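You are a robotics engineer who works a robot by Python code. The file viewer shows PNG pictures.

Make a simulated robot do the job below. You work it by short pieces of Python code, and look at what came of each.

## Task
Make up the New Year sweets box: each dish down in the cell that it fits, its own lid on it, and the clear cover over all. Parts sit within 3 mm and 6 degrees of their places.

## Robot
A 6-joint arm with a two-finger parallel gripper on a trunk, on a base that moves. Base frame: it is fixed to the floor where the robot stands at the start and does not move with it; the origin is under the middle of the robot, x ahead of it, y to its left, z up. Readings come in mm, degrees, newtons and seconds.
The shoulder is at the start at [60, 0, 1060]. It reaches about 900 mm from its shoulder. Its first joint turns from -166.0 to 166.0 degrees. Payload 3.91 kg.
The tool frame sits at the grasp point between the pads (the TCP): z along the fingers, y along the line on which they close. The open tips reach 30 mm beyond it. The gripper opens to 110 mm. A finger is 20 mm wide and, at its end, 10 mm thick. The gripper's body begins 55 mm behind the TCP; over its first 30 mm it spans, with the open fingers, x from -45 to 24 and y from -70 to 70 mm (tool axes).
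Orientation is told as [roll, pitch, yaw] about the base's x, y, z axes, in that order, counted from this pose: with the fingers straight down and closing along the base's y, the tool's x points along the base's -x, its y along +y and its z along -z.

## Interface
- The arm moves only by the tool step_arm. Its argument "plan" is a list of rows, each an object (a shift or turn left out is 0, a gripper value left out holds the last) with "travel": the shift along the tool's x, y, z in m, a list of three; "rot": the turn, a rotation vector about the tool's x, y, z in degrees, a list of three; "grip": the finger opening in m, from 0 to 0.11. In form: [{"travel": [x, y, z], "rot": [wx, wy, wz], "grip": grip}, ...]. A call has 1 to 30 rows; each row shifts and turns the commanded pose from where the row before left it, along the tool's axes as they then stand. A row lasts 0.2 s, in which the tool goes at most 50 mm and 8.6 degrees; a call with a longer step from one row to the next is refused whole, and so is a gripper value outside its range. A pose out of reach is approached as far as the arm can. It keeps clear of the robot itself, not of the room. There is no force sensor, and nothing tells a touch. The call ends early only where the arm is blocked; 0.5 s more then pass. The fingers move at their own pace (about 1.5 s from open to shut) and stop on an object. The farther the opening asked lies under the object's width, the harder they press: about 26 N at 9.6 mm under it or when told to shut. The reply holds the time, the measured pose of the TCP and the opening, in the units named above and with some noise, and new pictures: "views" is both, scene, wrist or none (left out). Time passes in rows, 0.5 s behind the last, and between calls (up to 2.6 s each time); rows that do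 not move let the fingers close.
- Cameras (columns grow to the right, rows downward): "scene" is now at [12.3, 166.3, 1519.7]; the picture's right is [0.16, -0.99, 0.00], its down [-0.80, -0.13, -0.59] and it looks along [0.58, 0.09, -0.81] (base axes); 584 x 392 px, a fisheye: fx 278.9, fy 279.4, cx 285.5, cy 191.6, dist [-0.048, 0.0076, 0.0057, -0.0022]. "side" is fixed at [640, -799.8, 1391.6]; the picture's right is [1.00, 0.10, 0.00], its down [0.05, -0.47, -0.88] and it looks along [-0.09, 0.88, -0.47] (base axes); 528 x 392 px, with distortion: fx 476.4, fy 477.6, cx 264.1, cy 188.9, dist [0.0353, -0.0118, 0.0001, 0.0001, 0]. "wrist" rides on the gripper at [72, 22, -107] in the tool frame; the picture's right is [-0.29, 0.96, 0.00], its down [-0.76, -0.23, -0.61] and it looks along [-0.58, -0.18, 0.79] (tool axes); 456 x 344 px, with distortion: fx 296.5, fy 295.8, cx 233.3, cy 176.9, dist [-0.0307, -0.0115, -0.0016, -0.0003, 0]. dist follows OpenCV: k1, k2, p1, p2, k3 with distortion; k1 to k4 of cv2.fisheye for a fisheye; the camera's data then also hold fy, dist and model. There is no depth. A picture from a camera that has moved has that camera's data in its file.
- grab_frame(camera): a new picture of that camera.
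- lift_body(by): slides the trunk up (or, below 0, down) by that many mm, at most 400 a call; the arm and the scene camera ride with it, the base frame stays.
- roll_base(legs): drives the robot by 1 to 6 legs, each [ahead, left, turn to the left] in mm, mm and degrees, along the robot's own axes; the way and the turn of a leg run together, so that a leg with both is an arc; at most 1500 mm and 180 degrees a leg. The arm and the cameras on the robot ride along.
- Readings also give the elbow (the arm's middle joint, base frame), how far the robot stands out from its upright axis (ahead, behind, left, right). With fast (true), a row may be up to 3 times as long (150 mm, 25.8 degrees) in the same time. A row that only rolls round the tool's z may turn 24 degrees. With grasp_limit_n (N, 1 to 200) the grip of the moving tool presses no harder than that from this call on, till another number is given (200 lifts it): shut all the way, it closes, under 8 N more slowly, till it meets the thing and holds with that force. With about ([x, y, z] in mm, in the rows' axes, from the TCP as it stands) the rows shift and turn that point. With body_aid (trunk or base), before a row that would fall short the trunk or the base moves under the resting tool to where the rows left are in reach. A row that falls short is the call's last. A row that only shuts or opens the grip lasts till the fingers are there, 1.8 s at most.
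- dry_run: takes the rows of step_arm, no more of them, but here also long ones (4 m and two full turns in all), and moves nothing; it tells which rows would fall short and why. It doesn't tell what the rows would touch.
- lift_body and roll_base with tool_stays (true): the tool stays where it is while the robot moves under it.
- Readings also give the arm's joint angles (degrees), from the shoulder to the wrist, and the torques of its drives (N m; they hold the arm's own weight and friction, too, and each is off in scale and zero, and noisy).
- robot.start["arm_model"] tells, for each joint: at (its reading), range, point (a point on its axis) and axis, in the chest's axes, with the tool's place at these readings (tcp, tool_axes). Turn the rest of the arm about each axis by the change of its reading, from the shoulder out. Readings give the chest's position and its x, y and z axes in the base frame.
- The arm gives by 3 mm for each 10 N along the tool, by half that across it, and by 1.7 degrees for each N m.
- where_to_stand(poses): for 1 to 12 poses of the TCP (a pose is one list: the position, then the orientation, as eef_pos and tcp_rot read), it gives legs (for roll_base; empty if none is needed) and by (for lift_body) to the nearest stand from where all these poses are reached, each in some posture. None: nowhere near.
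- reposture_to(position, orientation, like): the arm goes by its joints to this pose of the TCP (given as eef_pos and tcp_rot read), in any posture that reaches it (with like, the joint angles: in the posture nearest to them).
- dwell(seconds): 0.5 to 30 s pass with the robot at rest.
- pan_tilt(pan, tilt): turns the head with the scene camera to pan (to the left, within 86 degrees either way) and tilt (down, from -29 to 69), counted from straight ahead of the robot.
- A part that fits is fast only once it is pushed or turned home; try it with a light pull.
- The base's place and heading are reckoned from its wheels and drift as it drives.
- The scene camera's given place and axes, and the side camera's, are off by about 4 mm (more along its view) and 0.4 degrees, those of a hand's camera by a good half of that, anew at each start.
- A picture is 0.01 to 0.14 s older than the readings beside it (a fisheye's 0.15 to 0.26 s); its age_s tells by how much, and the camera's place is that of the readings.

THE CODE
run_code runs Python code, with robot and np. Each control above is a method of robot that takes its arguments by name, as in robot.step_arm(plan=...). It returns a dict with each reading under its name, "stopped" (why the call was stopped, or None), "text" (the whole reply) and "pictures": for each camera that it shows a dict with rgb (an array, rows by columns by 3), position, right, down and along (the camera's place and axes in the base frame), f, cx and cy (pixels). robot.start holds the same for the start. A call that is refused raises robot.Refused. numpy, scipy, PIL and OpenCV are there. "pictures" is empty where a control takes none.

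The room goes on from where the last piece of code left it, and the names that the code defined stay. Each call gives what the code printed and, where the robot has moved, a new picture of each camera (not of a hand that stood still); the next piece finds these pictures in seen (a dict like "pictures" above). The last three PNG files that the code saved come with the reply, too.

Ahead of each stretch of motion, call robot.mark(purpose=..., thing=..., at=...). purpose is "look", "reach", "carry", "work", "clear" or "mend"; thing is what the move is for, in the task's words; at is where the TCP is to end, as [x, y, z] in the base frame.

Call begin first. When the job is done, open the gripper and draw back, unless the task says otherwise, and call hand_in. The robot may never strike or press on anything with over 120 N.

Request:
begin()

```text
The code runs in /workdir/runs/start0.
t: 0.0
eef_pos: [35.5, 398.6, 1106.3]
tcp_rot: [-0.2, 0.1, 0.0]
finger_gap: 110.1
joint angles: [-93.4, 16.7, 0.0, 86.5, 0.0, 76.8, 93.4]
joint torques: [-0.31, -10.51, -1.23, -5.76, 0.08, 0.05, 0.16]
elbow: [55.8, 75.0, 1417.1]
trunk travel left (down, up): [-500.0, 90.0]
robot x, y, heading: [0.9, 0.1, 0.2]
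stands out: [296.0, 296.0, 467.0, 296.0]
chest position: [-0.2, 0.6, 1059.2]
chest axes: [[1.0, 0.0, 0.0003], [0.0, 1.0, -0.0012], [-0.0003, 0.0012, 1.0]]
head pan, tilt: [9.1, 54.2]
at 0 s; pictures: scene, wrist, side
```

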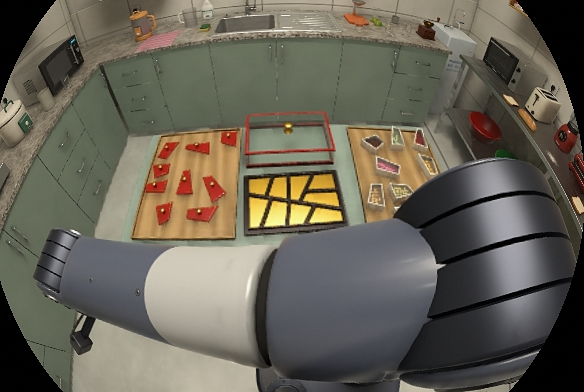

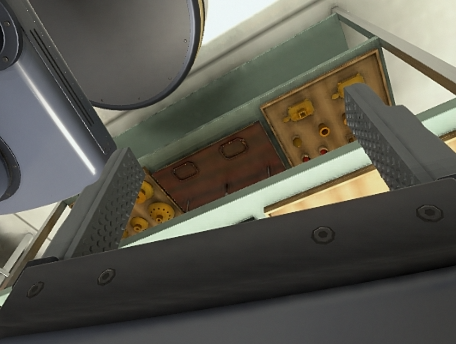

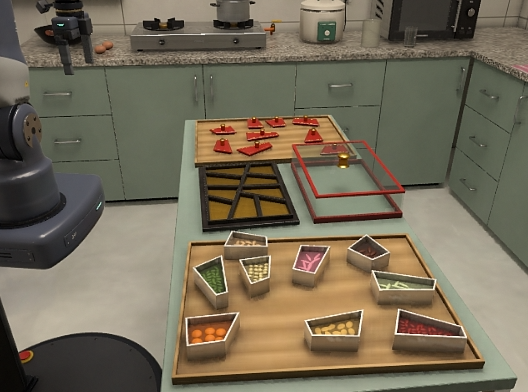

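```python
import json, cv2
from PIL import Image
s=robot.start
for k,v in s.items():
    if k!='pictures': print(k, v)
for c,p in s['pictures'].items():
    print(c,{k:(v if k!='rgb' else v.shape) for k,v in p.items()})
def save(img,name,sc=1,box=None):
    if box: img=img[box[1]:box[3],box[0]:box[2]]
    im=cv2.resize(img,None,fx=sc,fy=sc,interpolation=cv2.INTER_CUBIC)
    Image.fromarray(im).save(name)
save(s['pictures']['scene']['rgb'],'a.png',4,(120,100,460,260))
save(s['pictures']['side']['rgb'],'b.png',4,(160,100,500,392))
print([m for m in dir(robot) if not m.startswith('_')])
```

```text
stopped None
text t: 0.0
eef_pos: [35.5, 398.6, 1106.3]
tcp_rot: [-0.2, 0.1, 0.0]
finger_gap: 110.1
joint angles: [-93.4, 16.7, 0.0, 86.5, 0.0, 76.8, 93.4]
joint torques: [-0.31, -10.51, -1.23, -5.76, 0.08, 0.05, 0.16]
elbow: [55.8, 75.0, 1417.1]
trunk travel left (down, up): [-500.0, 90.0]
robot x, y, heading: [0.9, 0.1, 0.2]
stands out: [296.0, 296.0, 467.0, 296.0]
chest position: [-0.2, 0.6, 1059.2]
chest axes: [[1.0, 0.0, 0.0003], [0.0, 1.0, -0.0012], [-0.0003, 0.0012, 1.0]]
head pan, tilt: [9.1, 54.2]
t 0.0
eef_pos [35.5, 398.6, 1106.3]
tcp_rot [-0.2, 0.1, 0.0]
finger_gap 110.1
joint angles [-93.4, 16.7, 0.0, 86.5, 0.0, 76.8, 93.4]
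joint torques [-0.31, -10.51, -1.23, -5.76, 0.08, 0.05, 0.16]
elbow [55.8, 75.0, 1417.1]
trunk travel left (down, up) [-500.0, 90.0]
robot x, y, heading [0.9, 0.1, 0.2]
stands out [296.0, 296.0, 467.0, 296.0]
chest position [-0.2, 0.6, 1059.2]
chest axes [[1.0, 0.0, 0.0003], [0.0, 1.0, -0.0012], [-0.0003, 0.0012, 1.0]]
head pan, tilt [9.1, 54.2]
arm_model {'at': [-93.37, 16.66, 0.0, 86.47, 0.0, 76.85, 93.37], 'range': [[-164.0, 164.0], [-84.0, 118.0], [0.0, 0.0], [2.0, 152.0], [-164.0, 164.0], [-115.0, 115.0], [-172.0, 172.0]], 'point': [[60.3, -1.1, -165.5], [60.3, -1.3, 0.1], [58.5, 29.8, 104.8], [56.0, 73.8, 357.5], [50.2, 171.6, 304.0], [37.1, 393.7, 252.4], [37.1, 393.9, 182.4]], 'axis': [[-0.0003, 0.0012, -1.0], [-0.9983, -0.0588, 0.0003], [0.0, 0.0, 0.0], [-0.9983, -0.0588, 0.0003], [-0.0574, 0.9724, -0.226], [-0.9983, -0.0589, 0.0002], [-0.0003, 0.0015, -1.0]], 'slides': [False, False, False, False, False, False, False], 'tcp': [37.1, 394.1, 47.4], 'tool_axes': [[-1.0, 0.0, 0.0003], [0.0, 1.0, 0.0015], [-0.0003, 0.0015, -1.0]]}
scene {'position': array([  12.3,  166.3, 1519.7]), 'right': array([ 0.1581, -0.9874,  0.0013]), 'down': array([-0.8003, -0.1289, -0.5856]), 'along': array([ 0.5784,  0.0916, -0.8106]), 'f': 278.9, 'cx': 285.5, 'cy': 191.6, 'fy': 279.4, 'dist': array([-0.048 ,  0.0076,  0.0057, -0.0022]), 'model': 'fisheye', 'age_s': 0.231, 'rgb': (392, 584, 3)}
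wrist {'position': array([ -36.1,  418.1, 1211.7]), 'right': array([ 2.914e-01,  9.566e-01, -5.000e-04]), 'down': array([ 0.7594, -0.231 ,  0.6082]), 'along': array([ 0.5817, -0.1775, -0.7937]), 'f': 296.5, 'cx': 233.3, 'cy': 176.9, 'fy': 295.8, 'dist': array([-0.0307, -0.0115, -0.0016, -0.0003,  0.    ]), 'model': 'radial', 'age_s': 0.041, 'rgb': (344, 456, 3)}
side {'position': array([ 640. , -799.8, 1391.6]), 'right': array([0.9953, 0.0968, 0.    ]), 'down': array([ 0.0459, -0.4714, -0.8807]), 'along': array([-0.0853,  0.8766, -0.4737]), 'f': 476.4, 'cx': 264.1, 'cy': 188.9, 'fy': 477.6, 'dist': array([ 0.0353, -0.0118,  0.0001,  0.0001,  0.    ]), 'model': 'radial', 'age_s': 0.045, 'rgb': (392, 528, 3)}
['Refused', 'start']
at 0 s; pictures: a.png, b.png
```

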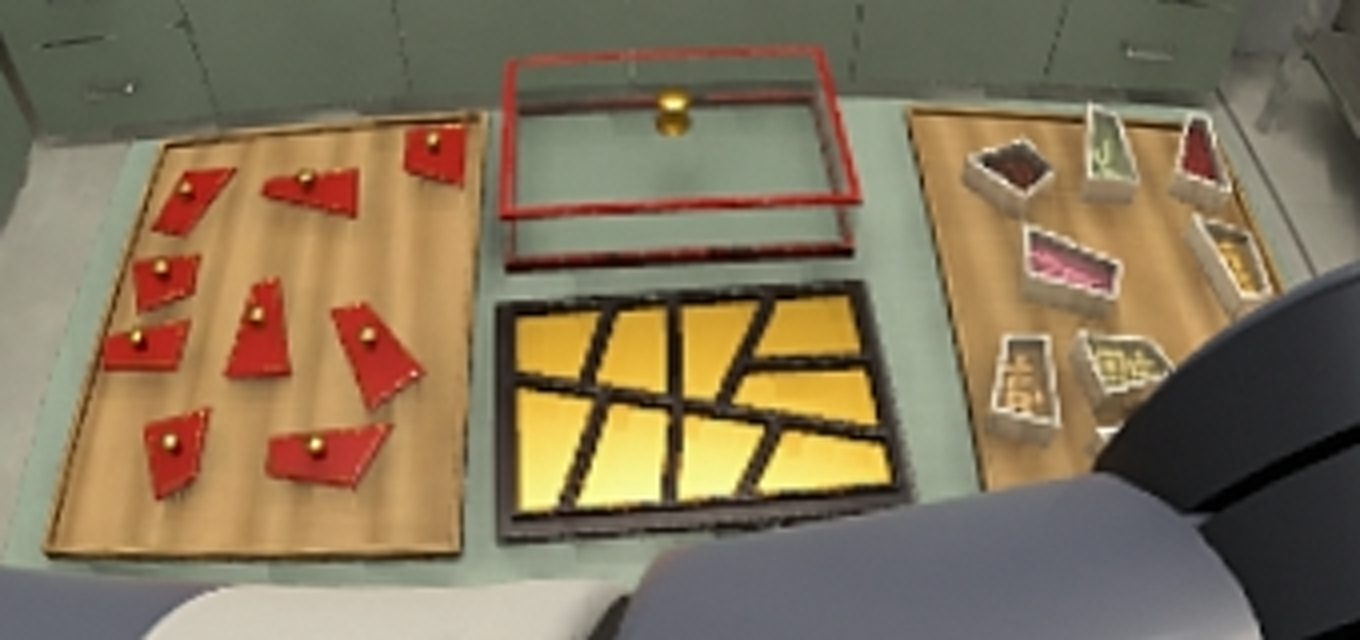

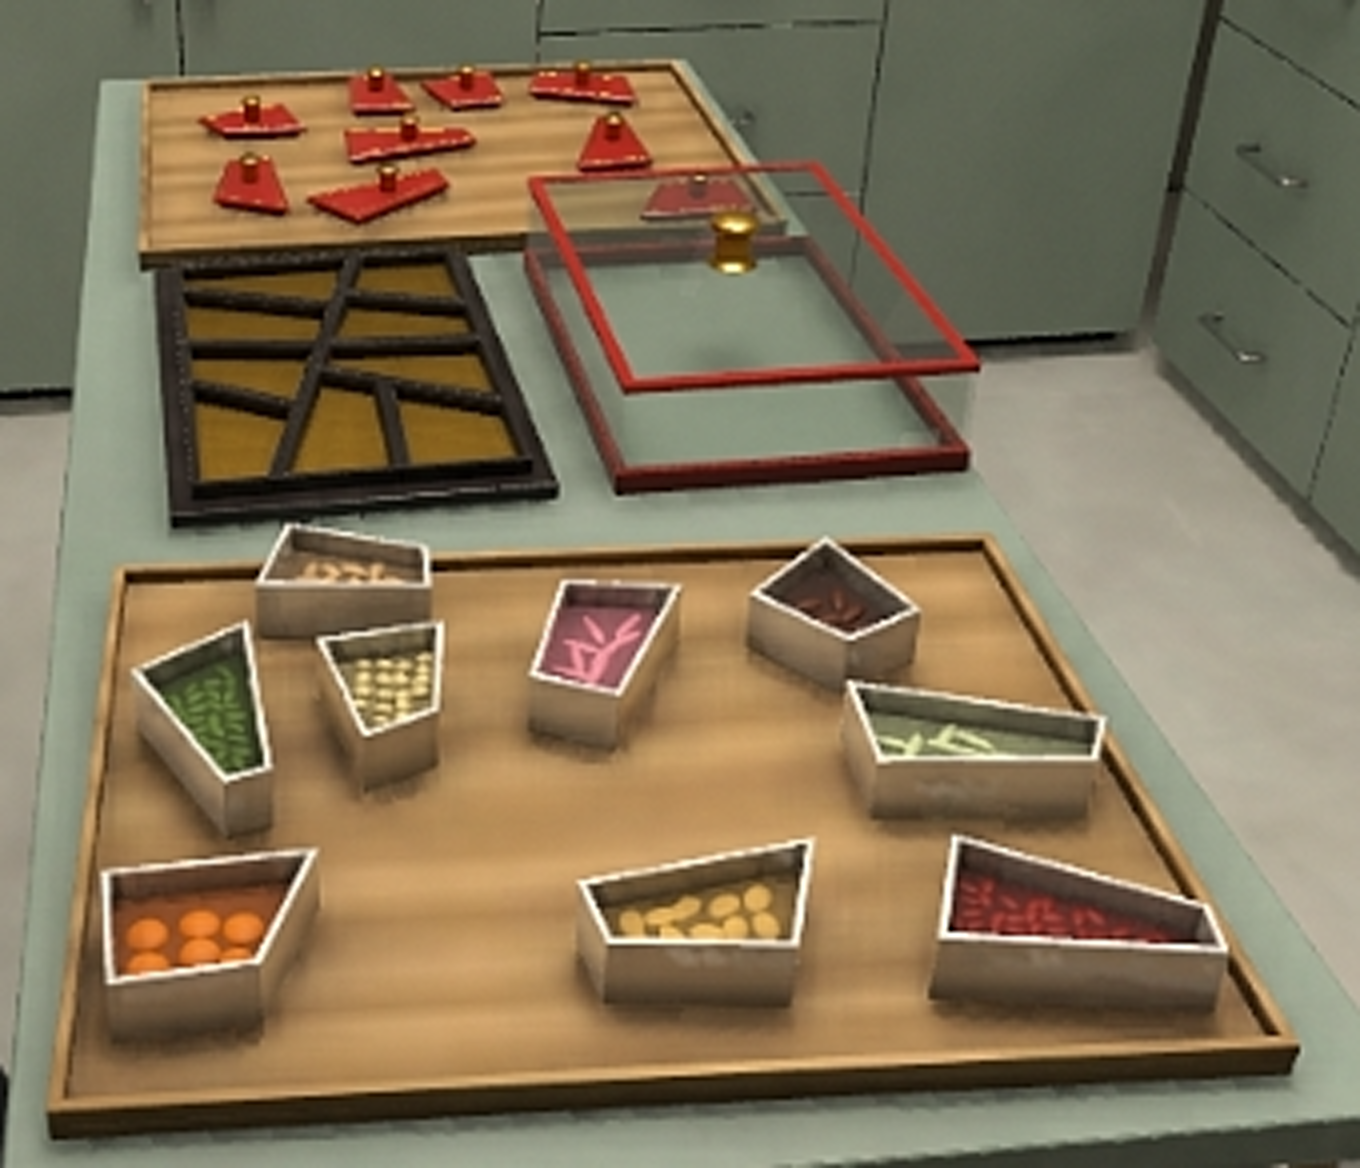

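```python
from scipy.spatial.transform import Rotation as Rot
from scipy.optimize import least_squares
import time
def camR(p): return np.array([p['right'],p['down'],p['along']],float)
def Kof(p): return np.array([[p['f'],0,p['cx']],[0,p['fy'],p['cy']],[0,0,1.]])
def proj(p,X):
    X=np.atleast_2d(np.array(X,float)); Y=(X-p['position'])@camR(p).T
    d=p['dist']
    if p['model']=='fisheye':
        r=np.hypot(Y[:,0],Y[:,1]); th=np.arctan2(r,Y[:,2])
        td=th*(1+d[0]*th**2+d[1]*th**4+d[2]*th**6+d[3]*th**8)
        x=Y[:,0]/np.maximum(r,1e-9)*td; y=Y[:,1]/np.maximum(r,1e-9)*td
    else:
        a=Y[:,0]/Y[:,2]; b=Y[:,1]/Y[:,2]; r2=a*a+b*b
        k=1+d[0]*r2+d[1]*r2**2+d[4]*r2**3
        x=a*k+2*d[2]*a*b+d[3]*(r2+2*a*a); y=b*k+d[2]*(r2+2*b*b)+2*d[3]*a*b
    return np.c_[p['f']*x+p['cx'],p['fy']*y+p['cy']]
def rays(p,uv):
    uv=np.atleast_2d(np.array(uv,float))
    if p['model']=='fisheye':
        x=(uv[:,0]-p['cx'])/p['f']; y=(uv[:,1]-p['cy'])/p['fy']; td=np.hypot(x,y); th=td.copy(); d=p['dist']
        for i in range(30): th=td/(1+d[0]*th**2+d[1]*th**4+d[2]*th**6+d[3]*th**8)
        s_=np.sin(th)/np.maximum(td,1e-9); v=np.c_[x*s_,y*s_,np.cos(th)]
    else:
        n=cv2.undistortPoints(uv.reshape(-1,1,2),Kof(p),np.array(p['dist'],float)).reshape(-1,2)
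        v=np.c_[n,np.ones(len(n))]; v/=np.linalg.norm(v,axis=1)[:,None]
    return v@np.linalg.inv(camR(p)).T
def onz(p,uv,z):
    r=rays(p,uv); t=(z-p['position'][2])/r[:,2]
    return p['position']+r*t[:,None]
def tri(obs):
    A=np.zeros((3,3));b=np.zeros(3)
    for p,uv in obs:
        r=rays(p,uv)[0]; r/=np.linalg.norm(r); M=np.eye(3)-np.outer(r,r); A+=M;b+=M@p['position']
    X=np.linalg.solve(A,b)
    return X,[np.round(proj(p,X)[0]-uv,2) for p,uv in obs]
def avg(cam,n=6):
    ps=[robot.grab_frame(camera=cam)['pictures'][cam] for i in range(n)]
    p=dict(ps[-1]); p['rgbf']=np.mean([q['rgb'].astype(float) for q in ps],0); p['rgb']=np.clip(p['rgbf'].round(),0,255).astype(np.uint8)
    for k in ['position','right','down','along']: p[k]=np.mean([q[k] for q in ps],0)
    p['all']=ps
    return p
t0=time.time()
SC0=avg('scene',8); SD0=avg('side',8)
print(time.time()-t0)
for P in (SC0,SD0):
    print([np.round(q['position'],1) for q in P['all']]); print([q['along'] for q in P['all']]); print(np.std([q['rgb'].astype(float) for q in P['all']],0).mean())
def u(px,box,sc): return ((np.array(px,float)+0.5)/sc-0.5+np.array(box[:2]))
A=lambda *px:u(px,(120,100),4); B=lambda *px:u(px,(160,100),4)
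for n,a,b in [('knob',A(674,100),B(735,225)),('cov top fl',A(503,212),B(533,180)),('cov top bl',A(511,63),B(816,166)),('cov top br',A(820,47),B(977,365)),('cov top fr',A(858,200),B(628,387)),
   ('tray R far-left',A(909,111),B(990,540)),('box br',A(864,283),B(557,484)),('box fl',A(499,537),B(157,268)),('lid knob',A(171,441),B(252,103)),('lid knob',A(316,444),B(250,160)),('dish',A(1027,226),B(563,582)),('dish',A(1053,172),B(850,636))]:
    print(n,tri([(SC0,a),(SD0,b)]))
```

```text
13.251468658447266
[array([  12.3,  166.3, 1519.7]), array([  12.3,  166.3, 1519.7]), array([  12.3,  166.3, 1519.7]), array([  12.3,  166.3, 1519.7]), array([  12.3,  166.3, 1519.7]), array([  12.3,  166.3, 1519.7]), array([  12.3,  166.3, 1519.7]), array([  12.3,  166.3, 1519.7])]
[array([ 0.5784,  0.0916, -0.8106]), array([ 0.5784,  0.0916, -0.8106]), array([ 0.5784,  0.0916, -0.8106]), array([ 0.5784,  0.0916, -0.8106]), array([ 0.5784,  0.0916, -0.8106]), array([ 0.5784,  0.0916, -0.8106]), array([ 0.5784,  0.0916, -0.8106]), array([ 0.5784,  0.0916, -0.8106])]
0.670186912758766
[array([ 640. , -799.8, 1391.6]), array([ 640. , -799.8, 1391.6]), array([ 640. , -799.8, 1391.6]), array([ 640. , -799.8, 1391.6]), array([ 640. , -799.8, 1391.6]), array([ 640. , -799.8, 1391.6]), array([ 640. , -799.8, 1391.6]), array([ 640. , -799.8, 1391.6])]
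[array([-0.0853,  0.8766, -0.4737]), array([-0.0853,  0.8766, -0.4737]), array([-0.0853,  0.8766, -0.4737]), array([-0.0853,  0.8766, -0.4737]), array([-0.0853,  0.8766, -0.4737]), array([-0.0853,  0.8766, -0.4737]), array([-0.0853,  0.8766, -0.4737]), array([-0.0853,  0.8766, -0.4737])]
0.688277306435251
knob (array([726.99030881, 271.69370278, 910.22606699]), [array([-0.21, -1.1 ]), array([-1.02,  1.22])])
cov top fl (array([599.90907018, 389.8441586 , 885.06976462]), [array([-0.24, -1.08]), array([-0.89,  0.98])])
cov top bl (array([791.26338168, 433.41131176, 883.4267281 ]), [array([-0.22, -1.25]), array([-1.09,  1.41])])
cov top br (array([855.96391393, 152.9309972 , 885.46777169]), [array([-0.13, -0.74]), array([-0.85,  1.  ])])
cov top fr (array([662.85549485, 110.75658777, 883.17578484]), [array([-0.33, -1.43]), array([-1.56,  1.55])])
tray R far-left (array([853.28977164,  60.52363091, 828.29625145]), [array([-0.31, -1.61]), array([-2.13,  2.23])])
box br (array([625.54152274,  97.02349885, 826.71909422]), [array([-0.47, -1.78]), array([-2.06,  1.82])])
box fl (array([347.61651679, 337.3366074 , 831.91256099]), [array([-0.62, -2.03]), array([-1.8 ,  1.27])])
lid knob (array([367.63200663, 605.96511959, 849.54004225]), [array([-0.39, -1.49]), array([-1.09,  1.01])])
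lid knob (array([386.77078645, 485.47670086, 850.96650211]), [array([-0.47, -1.72]), array([-1.34,  1.17])])
dish (array([646.18132011, -38.91231474, 873.71223853]), [array([1.24, 4.14]), array([ 5.45, -5.01])])
dish (array([764.83838123, -70.17561161, 856.6610951 ]), [array([-0.4 , -1.73]), array([-2.53,  2.4 ])])
at 0 s; pictures: none, as the robot has not moved
```

```python
def ortho(p,z,xr,yr,res=0.5,key='rgb'):
    # picture: up = +x, right = -y
    xs=np.arange(xr[1],xr[0],-res); ys=np.arange(yr[1],yr[0],-res)
    Yg,Xg=np.meshgrid(ys,xs)
    P=np.c_[Xg.ravel(),Yg.ravel(),np.full(Xg.size,z)]
    uv=proj(p,P).astype(np.float32).reshape(Xg.shape+(2,))
    behind=((P-p['position'])@camR(p)[2]).reshape(Xg.shape)<=0
    uv[behind]=-100
    return cv2.remap(p[key],uv[...,0],uv[...,1],cv2.INTER_CUBIC)
def grid(im,xr,yr,res,step=50):
    im=im.copy()
    for x in np.arange(np.ceil(xr[0]/step)*step,xr[1],step):
        r=int((xr[1]-x)/res); cv2.line(im,(0,r),(12,r),(0,255,255),1); cv2.putText(im,str(int(x)),(14,r+4),0,0.4,(0,255,255),1)
    for y in np.arange(np.ceil(yr[0]/step)*step,yr[1],step):
        c=int((yr[1]-y)/res); cv2.line(im,(c,0),(c,12),(0,255,255),1); cv2.putText(im,str(int(y)),(c-12,24),0,0.4,(0,255,255),1)
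    return im
xr=(230,980);yr=(-420,830)
Image.fromarray(grid(ortho(SC0,830,xr,yr,0.8),xr,yr,0.8)).save('a.png')
Image.fromarray(grid(ortho(SD0,830,xr,yr,0.8),xr,yr,0.8)).save('b.png')
save(SD0['rgb'],'c.png',8,(190,140,330,270))
```

```text
at 0 s; pictures: a.png, b.png, c.png
```

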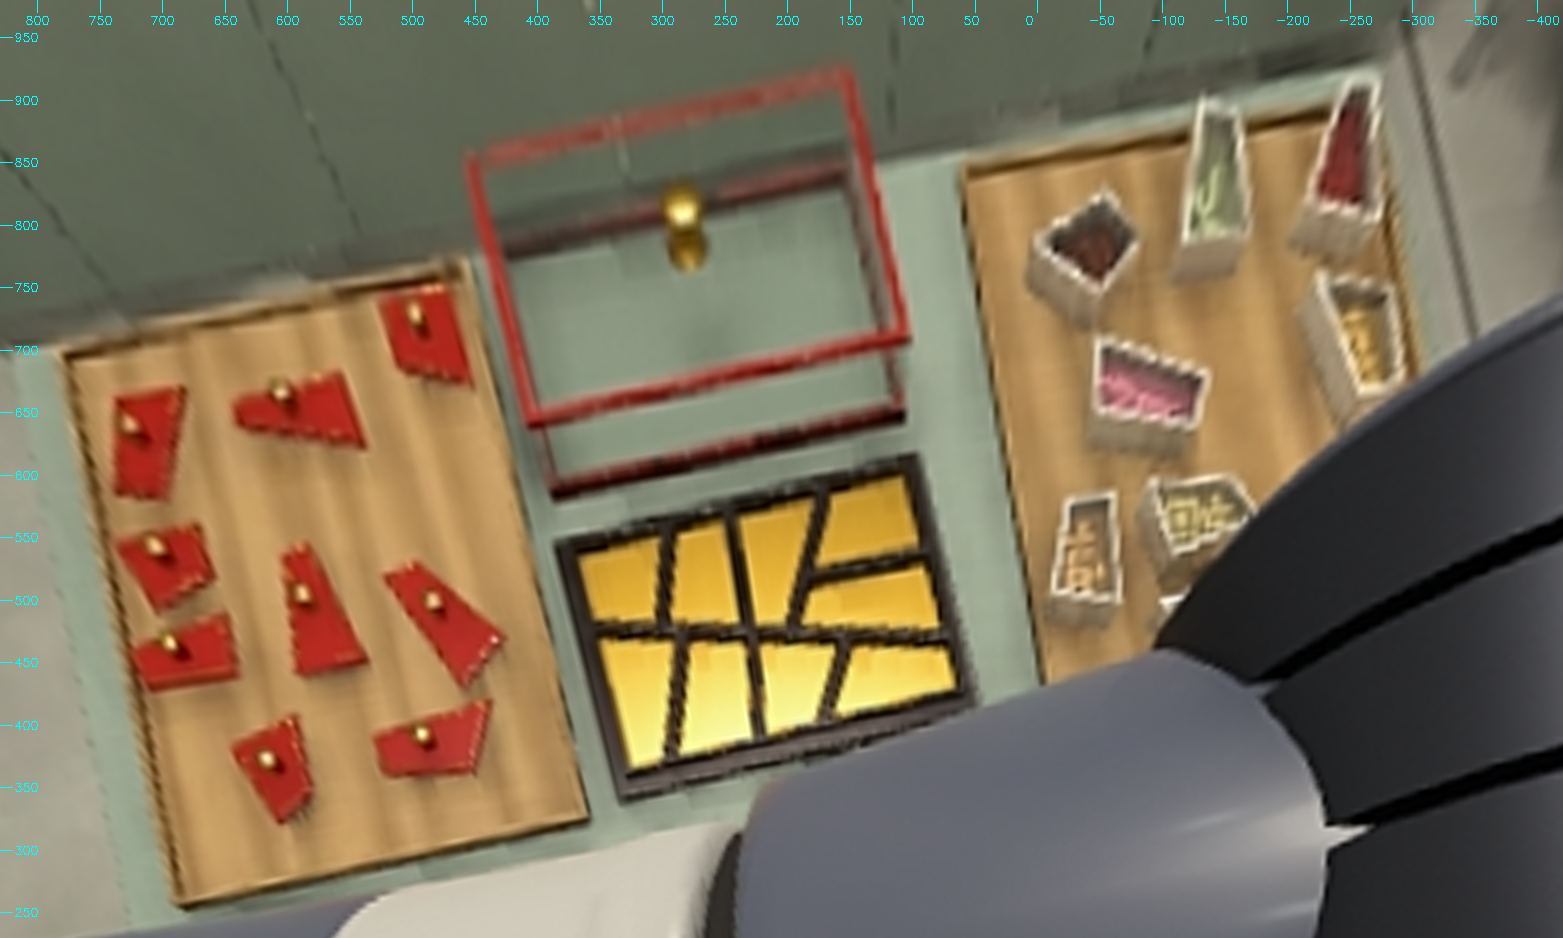

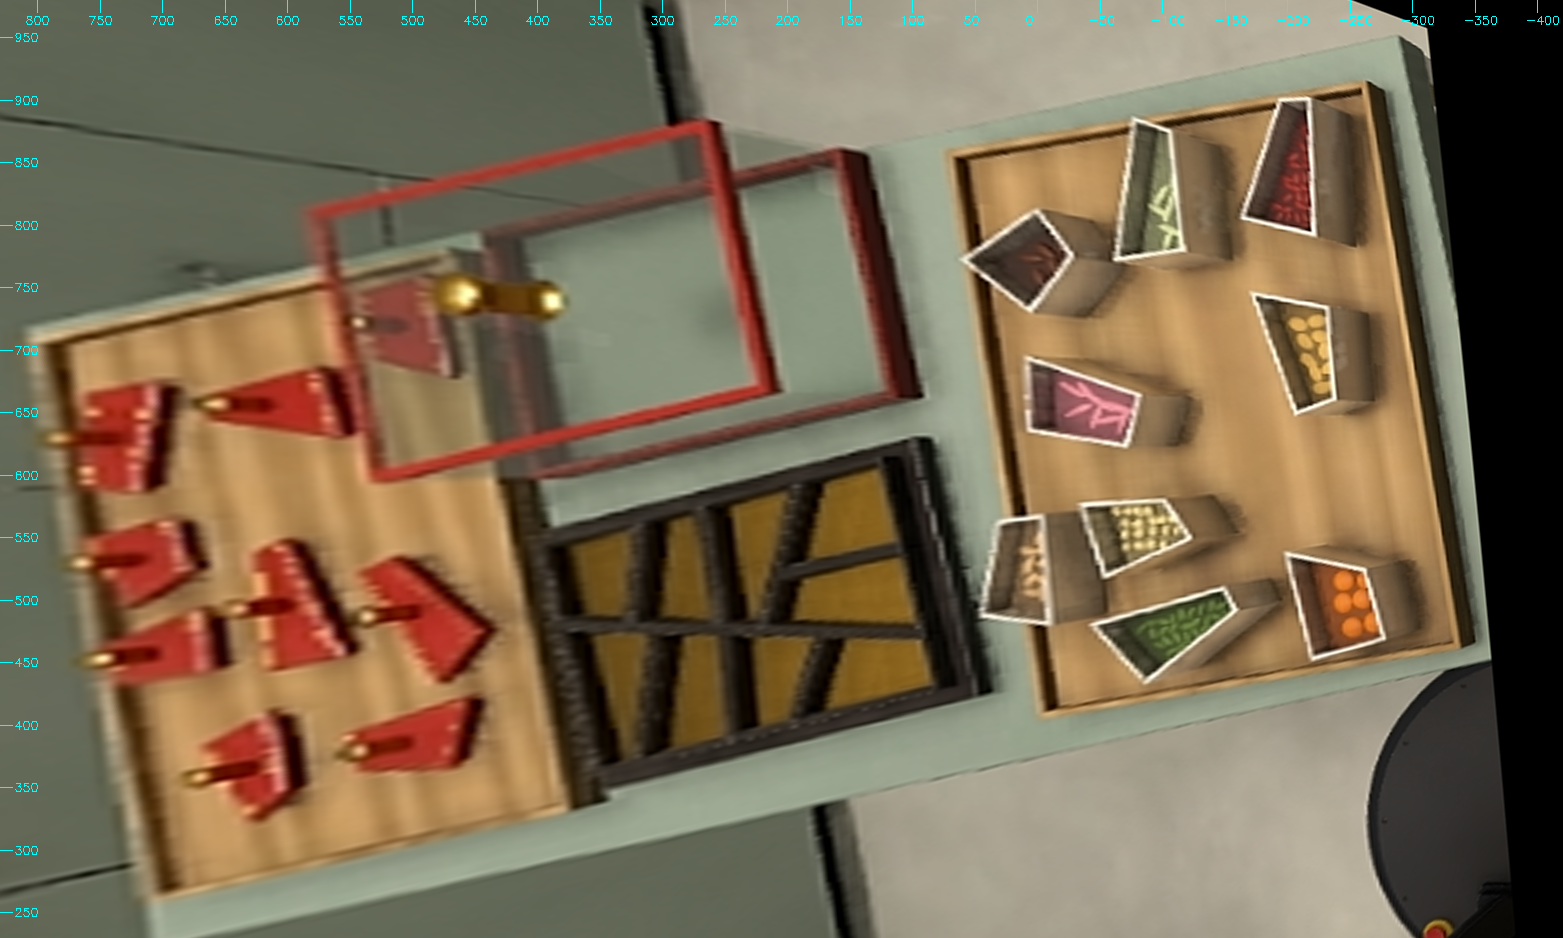

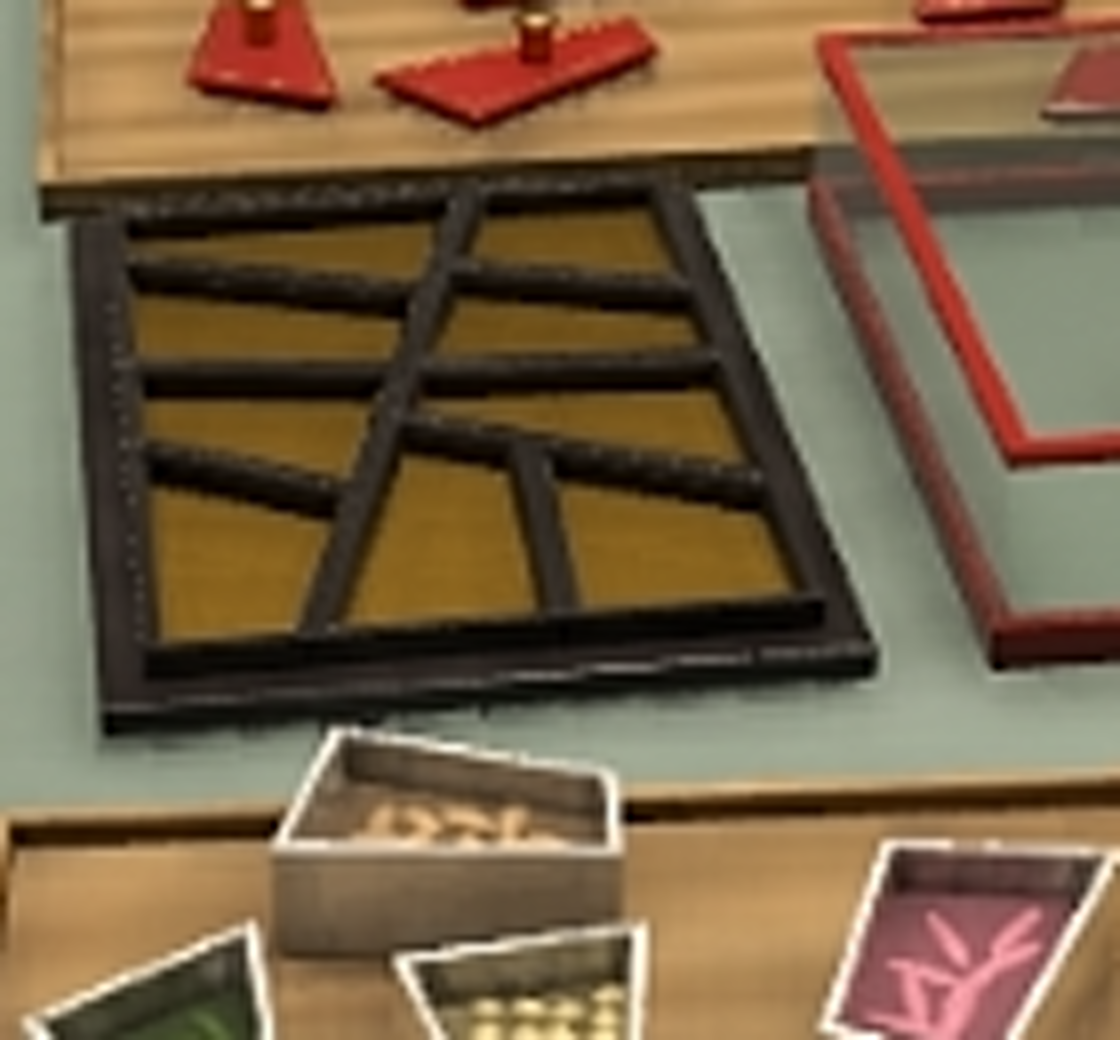

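```python
def ccw(P):
    P=np.array(P,float); a=np.sum(P[:,0]*np.roll(P[:,1],-1)-P[:,1]*np.roll(P[:,0],-1))
    return P if a>0 else P[::-1].copy()
O=lambda pts:np.array([[980-0.8*r,830-0.8*c] for c,r in pts])
cells0={1:[(578,556),(660,536),(655,622),(596,620)],2:[(676,532),(724,515),(741,621),(670,622)],3:[(740,513),(812,497),(787,622),(758,622)],
4:[(832,492),(902,476),(922,550),(815,568)],5:[(811,586),(926,568),(944,628),(803,626)],6:[(600,638),(673,642),(663,760),(630,770)],
7:[(692,641),(745,644),(752,738),(680,757)],8:[(760,643),(834,645),(817,718),(767,733)],9:[(853,646),(947,648),(958,688),(836,714)]}
cells0={k:ccw(O(v)) for k,v in cells0.items()}
dpx={'tan':[(290,525),(428,547),(430,584),(258,583)],'green':[(246,624),(269,768),(226,779),(135,669)],'lotus':[(321,637),(441,624),(437,707),(366,735)],
'pink':[(563,583),(679,587),(619,693),(532,676)],'brown':[(826,540),(918,608),(850,637),(752,595)],'lgreen':[(849,683),(1103,718),(1092,755),(874,757)],
'orange':[(104,874),(315,852),(258,960),(110,981)],'yellow':[(580,884),(812,842),(799,942),(609,940)],'red':[(956,839),(1207,903),(1225,950),(941,934)]}
dish0={k:ccw(onz(SD0,[B(*q) for q in v],860)[:,:2]) for k,v in dpx.items()}
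lpx={'a':[(381,297),(449,286),(471,385),(396,363)],'b':[(234,403),(344,373),(367,447),(238,424)],'c':[(114,397),(186,386),(165,499),(114,495)],
'd':[(117,541),(199,524),(216,579),(160,611)],'e':[(132,649),(227,614),(239,677),(147,690)],'f':[(282,552),(308,543),(368,661),(297,676)],
'g':[(385,578),(417,562),(505,636),(466,685)],'h':[(232,747),(296,714),(313,793),(280,823)],'i':[(374,736),(492,700),(473,771),(383,775)]}
lid0={k:ccw(O(v)) for k,v in lpx.items()}
def rot2(a): return np.array([[np.cos(a),-np.sin(a)],[np.sin(a),np.cos(a)]])
def proc(P,Q,scale=False):
    # Q ~ R P + t
    p=P-P.mean(0);q=Q-Q.mean(0); a=np.arctan2(np.sum(p[:,0]*q[:,1]-p[:,1]*q[:,0]),np.sum(p*q))
    pr=p@rot2(a).T; s_=np.sum(pr*q)/np.sum(pr*pr) if scale else 1
    return a,Q.mean(0)-rot2(a)@P.mean(0),np.sqrt(np.mean(np.sum((s_*pr-q)**2,1))),s_
def match(P,cells):
    out=[]
    for c,Q in cells.items():
        for sh in range(4):
            a,t,e,s_=proc(np.roll(P,-sh,0),Q); out.append((round(e,1),c,sh,round(np.degrees(a))))
    return sorted(out)
L=lambda P:np.round(np.linalg.norm(np.roll(P,-1,0)-P,axis=1),0)
for k,P in cells0.items(): print(k,P.mean(0).round(),L(P))
for k,P in dish0.items(): print(k,P.mean(0).round(),L(P),match(P,cells0)[:3])
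for k,P in lid0.items(): print(k,P.mean(0).round(),L(P),match(P,cells0)[:3])
for i in range(4):
    r=robot.grab_frame(camera='wrist'); p=r['pictures']['wrist']; print(r.keys() if i==0 else '',r.get('eef_pos'),r.get('tcp_rot'),p['position'],p['along'],p['right'])
```

```text
1 [513. 332.] [47. 69. 68. 53.]
2 [522. 268.] [57. 86. 41. 72.]
3 [529. 211.] [ 23. 102.  59.  88.]
4 [563. 136.] [87. 61. 57. 62.]
5 [498. 133.] [113.  50.  93.  33.]
6 [418. 317.] [ 28.  95.  58. 108.]
7 [424. 256.] [60. 75. 42. 93.]
8 [432. 194.] [42. 60. 59. 72.]
9 [441. 111.] [100.  33.  75.  56.]
tan [532. -28.] [83. 32. 73. 52.] [(np.float64(4.1), 2, 3, 7), (np.float64(6.7), 9, 0, -84), (np.float64(7.9), 8, 1, -179)]
green [ 488. -146.] [ 88.  19. 103.  58.] [(np.float64(1.6), 3, 1, -118), (np.float64(7.7), 5, 2, 157), (np.float64(9.1), 6, 1, -115)]
lotus [ 561. -116.] [36. 61. 57. 73.] [(np.float64(2.3), 8, 0, -108), (np.float64(6.7), 2, 2, 77), (np.float64(9.9), 1, 1, 167)]
pink [654. -76.] [40. 89. 56. 74.] [(np.float64(2.4), 7, 2, 102), (np.float64(7.4), 2, 2, 105), (np.float64(8.2), 2, 0, -73)]
brown [766. -34.] [52. 43. 66. 64.] [(np.float64(2.2), 1, 1, -129), (np.float64(8.4), 8, 1, -136), (np.float64(8.6), 8, 0, -44)]
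lgreen [ 818. -128.] [ 92.  27. 108.  50.] [(np.float64(3.2), 5, 2, 95), (np.float64(6.0), 3, 1, -179), (np.float64(7.9), 6, 1, -175)]
orange [ 504. -269.] [54. 59. 83. 56.] [(np.float64(3.2), 4, 2, 87), (np.float64(8.6), 1, 0, -92), (np.float64(9.3), 1, 1, 176)]
yellow [ 695. -243.] [71. 55. 97. 30.] [(np.float64(2.2), 9, 2, 83), (np.float64(7.9), 2, 1, 174), (np.float64(9.9), 6, 3, -6)]
red [ 839. -231.] [103.  24.  93.  54.] [(np.float64(2.6), 6, 1, -169), (np.float64(7.3), 9, 0, -79), (np.float64(7.5), 3, 1, -172)]
a [714. 491.] [63. 81. 55. 54.] [(np.float64(4.1), 4, 1, -89), (np.float64(8.5), 1, 3, 92), (np.float64(10.3), 1, 0, 0)]
b [651. 593.] [105.  62.  91.  17.] [(np.float64(2.8), 3, 3, 86), (np.float64(8.5), 5, 0, 1), (np.float64(9.2), 6, 3, 89)]
c [625. 714.] [41. 92. 58. 78.] [(np.float64(1.3), 7, 2, -176), (np.float64(7.6), 2, 2, -173), (np.float64(7.7), 3, 0, 4)]
d [529. 692.] [52. 46. 67. 66.] [(np.float64(1.8), 1, 1, -106), (np.float64(8.4), 8, 1, -113), (np.float64(8.7), 8, 0, -22)]
e [454. 681.] [74. 51. 81. 35.] [(np.float64(3.7), 2, 1, -100), (np.float64(7.3), 9, 2, 169), (np.float64(7.8), 8, 3, 75)]
f [494. 579.] [ 58. 106.  22. 100.] [(np.float64(2.7), 6, 2, 167), (np.float64(7.6), 3, 2, 164), (np.float64(8.0), 5, 3, 78)]
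g [488. 475.] [ 50.  92.  29. 107.] [(np.float64(2.7), 5, 3, 51), (np.float64(5.6), 3, 2, 137), (np.float64(7.8), 6, 2, 140)]
h [365. 606.] [36. 65. 58. 72.] [(np.float64(2.6), 8, 0, -27), (np.float64(6.3), 2, 2, 159), (np.float64(9.3), 1, 0, -20)]
i [384. 486.] [72. 59. 99. 32.] [(np.float64(2.6), 9, 2, 177), (np.float64(8.9), 2, 1, -92), (np.float64(10.0), 6, 3, 87)]
dict_keys(['stopped', 'text', 'taken', 'pictures']) None None [ -36.1  418.1 1211.7] [ 0.5817 -0.1775 -0.7937] [ 2.914e-01  9.566e-01 -5.000e-04]
 None None [ -36.1  418.1 1211.7] [ 0.5817 -0.1775 -0.7937] [ 2.914e-01  9.566e-01 -5.000e-04]
 None None [ -36.1  418.1 1211.7] [ 0.5817 -0.1775 -0.7937] [ 2.914e-01  9.566e-01 -5.000e-04]
 None None [ -36.1  418.1 1211.7] [ 0.5817 -0.1775 -0.7937] [ 2.914e-01  9.566e-01 -5.000e-04]
at 0 s; pictures: none, as the robot has not moved
```

```python
W0=avg('wrist',3)
save(W0['rgb'],'a.png',3)
save(SD0['rgb'],'b.png',5,(0,150,260,392))
for z in (812,818,824):
    e=onz(SD0,[B(100,82),B(5,1100),B(60,520)],z); print(z,e.round(0), np.degrees(np.arctan2(e[1,0]-e[0,0],e[0,1]-e[1,1])))
```

```text
812 [[ 210.  751.  812.]
 [ 439. -320.  812.]
 [ 357.   65.  812.]] 12.103376403589499
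818 [[ 214.  735.  818.]
 [ 441. -325.  818.]
 [ 360.   56.  818.]] 12.103376403589497
824 [[ 219.  718.  824.]
 [ 443. -330.  824.]
 [ 363.   47.  824.]] 12.103376403589495
at 0 s; pictures: a.png, b.png
```

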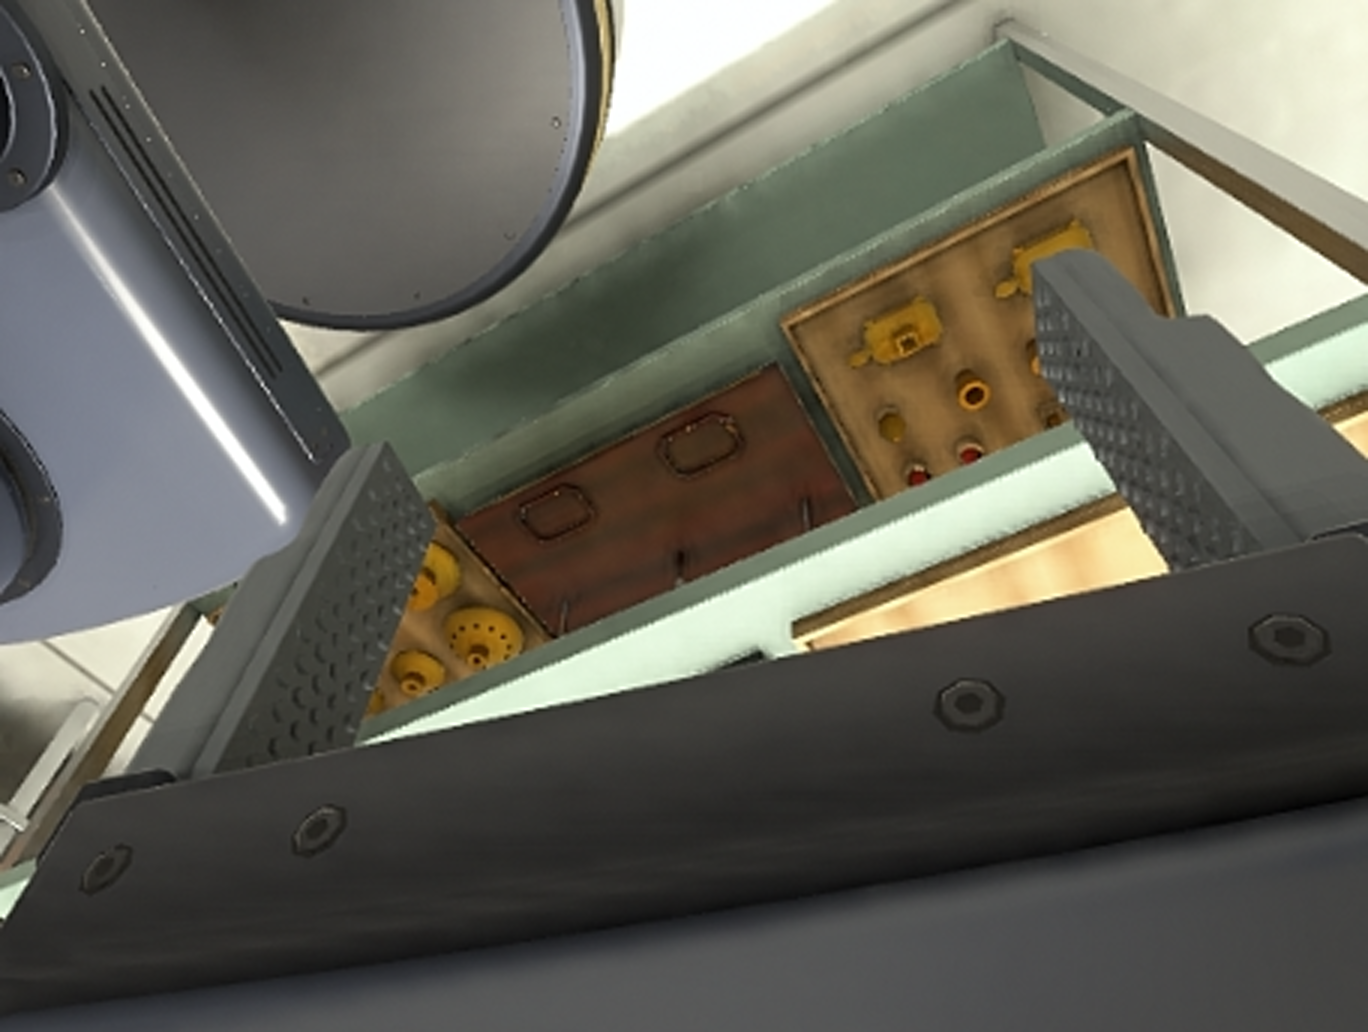

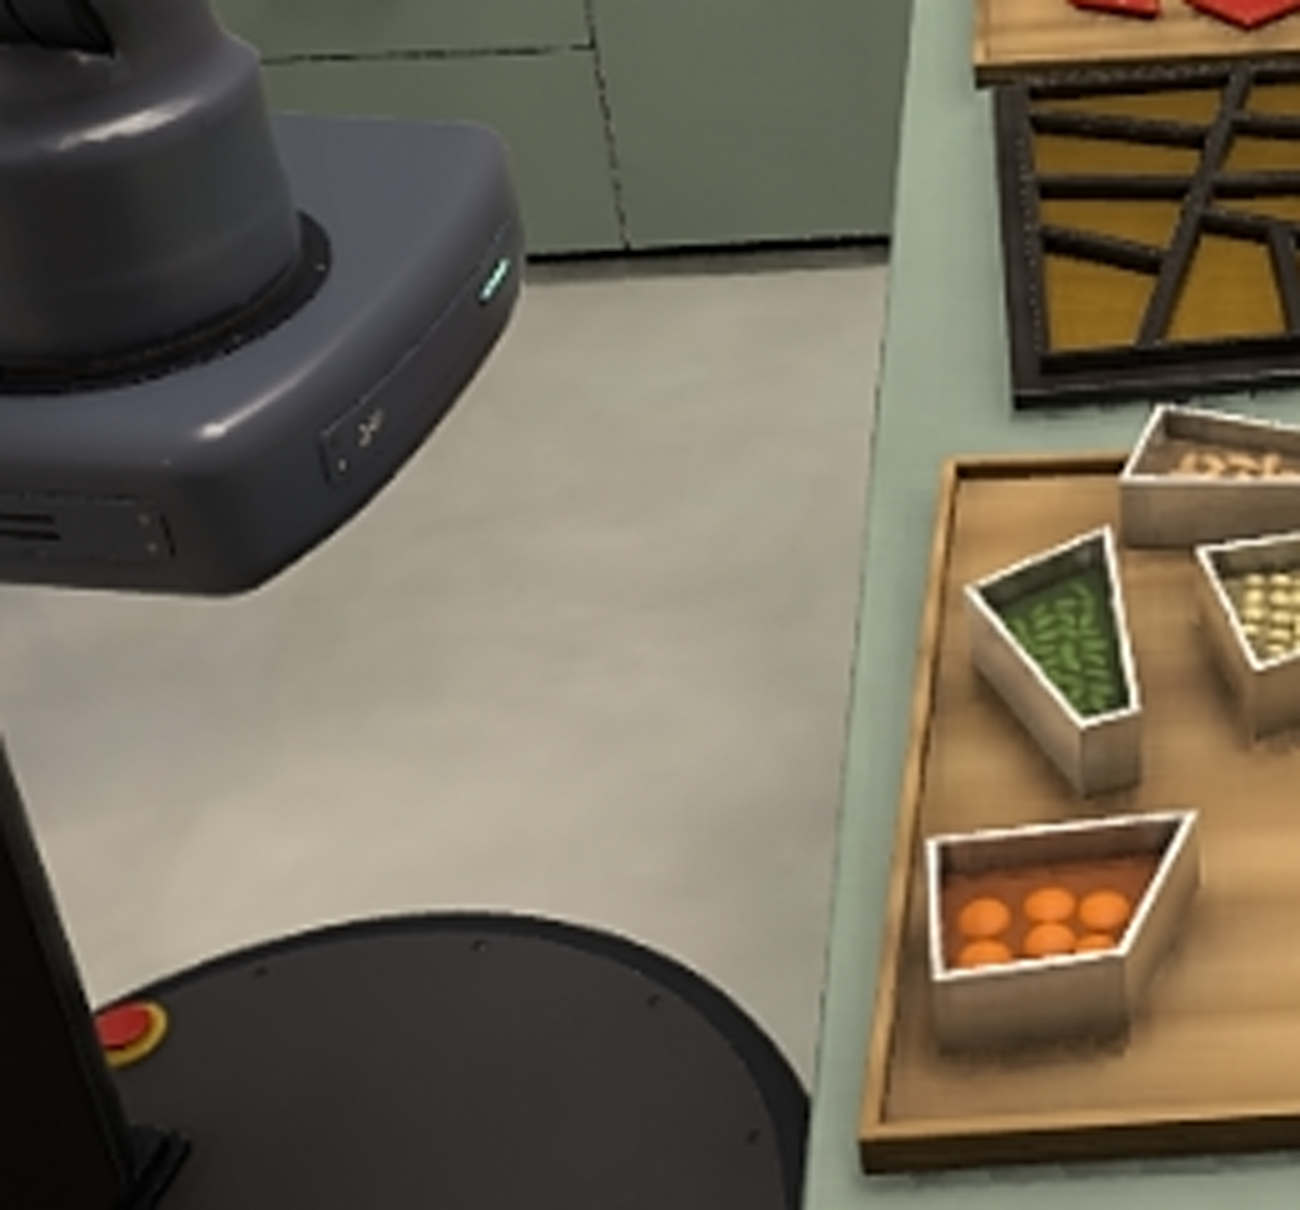

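```python
Wp=lambda *px:u(px,(0,0),3)
TH=np.radians(12.1)
def tab(P): 
    P=np.atleast_2d(P); return P[:,:2]@rot2(TH)
def untab(P): return np.atleast_2d(P)@rot2(TH).T
print('foot',tab(onz(W0,[Wp(997,27),Wp(1010,20)],0)))
for z in (812,818,824): print('top edge',z,tab(onz(W0,[Wp(360,744),Wp(1085,443),Wp(1368,326)],z)).round(0), 'tray',tab(onz(W0,[Wp(795,637)],z+12)).round(0), tab(onz(SC0,[A(460,548)],z+12)).round(0),tab(onz(SD0,[B(141,253)],z+12)).round(0))
for z in (100,150,200): print('low shelf',z,tab(onz(W0,[Wp(1008,41),Wp(345,413)],z)).round(0))
for z in (450,500,550): print('mid shelf',z,tab(onz(W0,[Wp(1130,112),Wp(412,478)],z)).round(0))
for k,P in dish0.items(): print(k,tab(P.mean(0)).round())
for k,P in cells0.items(): print(k,tab(P.mean(0)).round())
for k,P in lid0.items(): print(k,tab(P.mean(0)).round())
print(tab([727,272]))
```

```text
foot [[365.26075455 651.08022966]
 [365.41227919 667.39936512]]
top edge 812 [[369. -32.]
 [367. 474.]
 [368. 616.]] tray [[410. 283.]] [[400. 284.]] [[404. 307.]]
top edge 818 [[364. -26.]
 [362. 473.]
 [363. 613.]] tray [[404. 285.]] [[397. 283.]] [[404. 294.]]
top edge 824 [[359. -19.]
 [357. 472.]
 [358. 610.]] tray [[399. 287.]] [[394. 282.]] [[405. 281.]]
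low shelf 100 [[ 359.  638.]
 [ 361. -340.]]
low shelf 150 [[ 345.  628.]
 [ 347. -306.]]
low shelf 200 [[ 331.  618.]
 [ 334. -272.]]
mid shelf 450 [[359. 639.]
 [356. -95.]]
mid shelf 500 [[338. 625.]
 [336. -61.]]
mid shelf 550 [[318. 610.]
 [316. -28.]]
tan [[ 514. -138.]]
green [[ 447. -245.]]
lotus [[ 525. -231.]]
pink [[ 624. -211.]]
brown [[ 742. -194.]]
lgreen [[ 773. -296.]]
orange [[ 437. -369.]]
yellow [[ 629. -384.]]
red [[ 772. -402.]]
1 [[571. 217.]]
2 [[567. 152.]]
3 [[562.  95.]]
4 [[579.  15.]]
5 [[515.  26.]]
6 [[475. 222.]]
7 [[468. 162.]]
8 [[463.  99.]]
9 [[454.  16.]]
a [[801. 330.]]
b [[761. 444.]]
c [[760. 567.]]
d [[662. 565.]]
e [[587. 571.]]
f [[604. 463.]]
g [[577. 363.]]
h [[483. 516.]]
i [[477. 394.]]
[[767.86466223 113.56434517]]
at 0 s; pictures: none, as the robot has not moved
```

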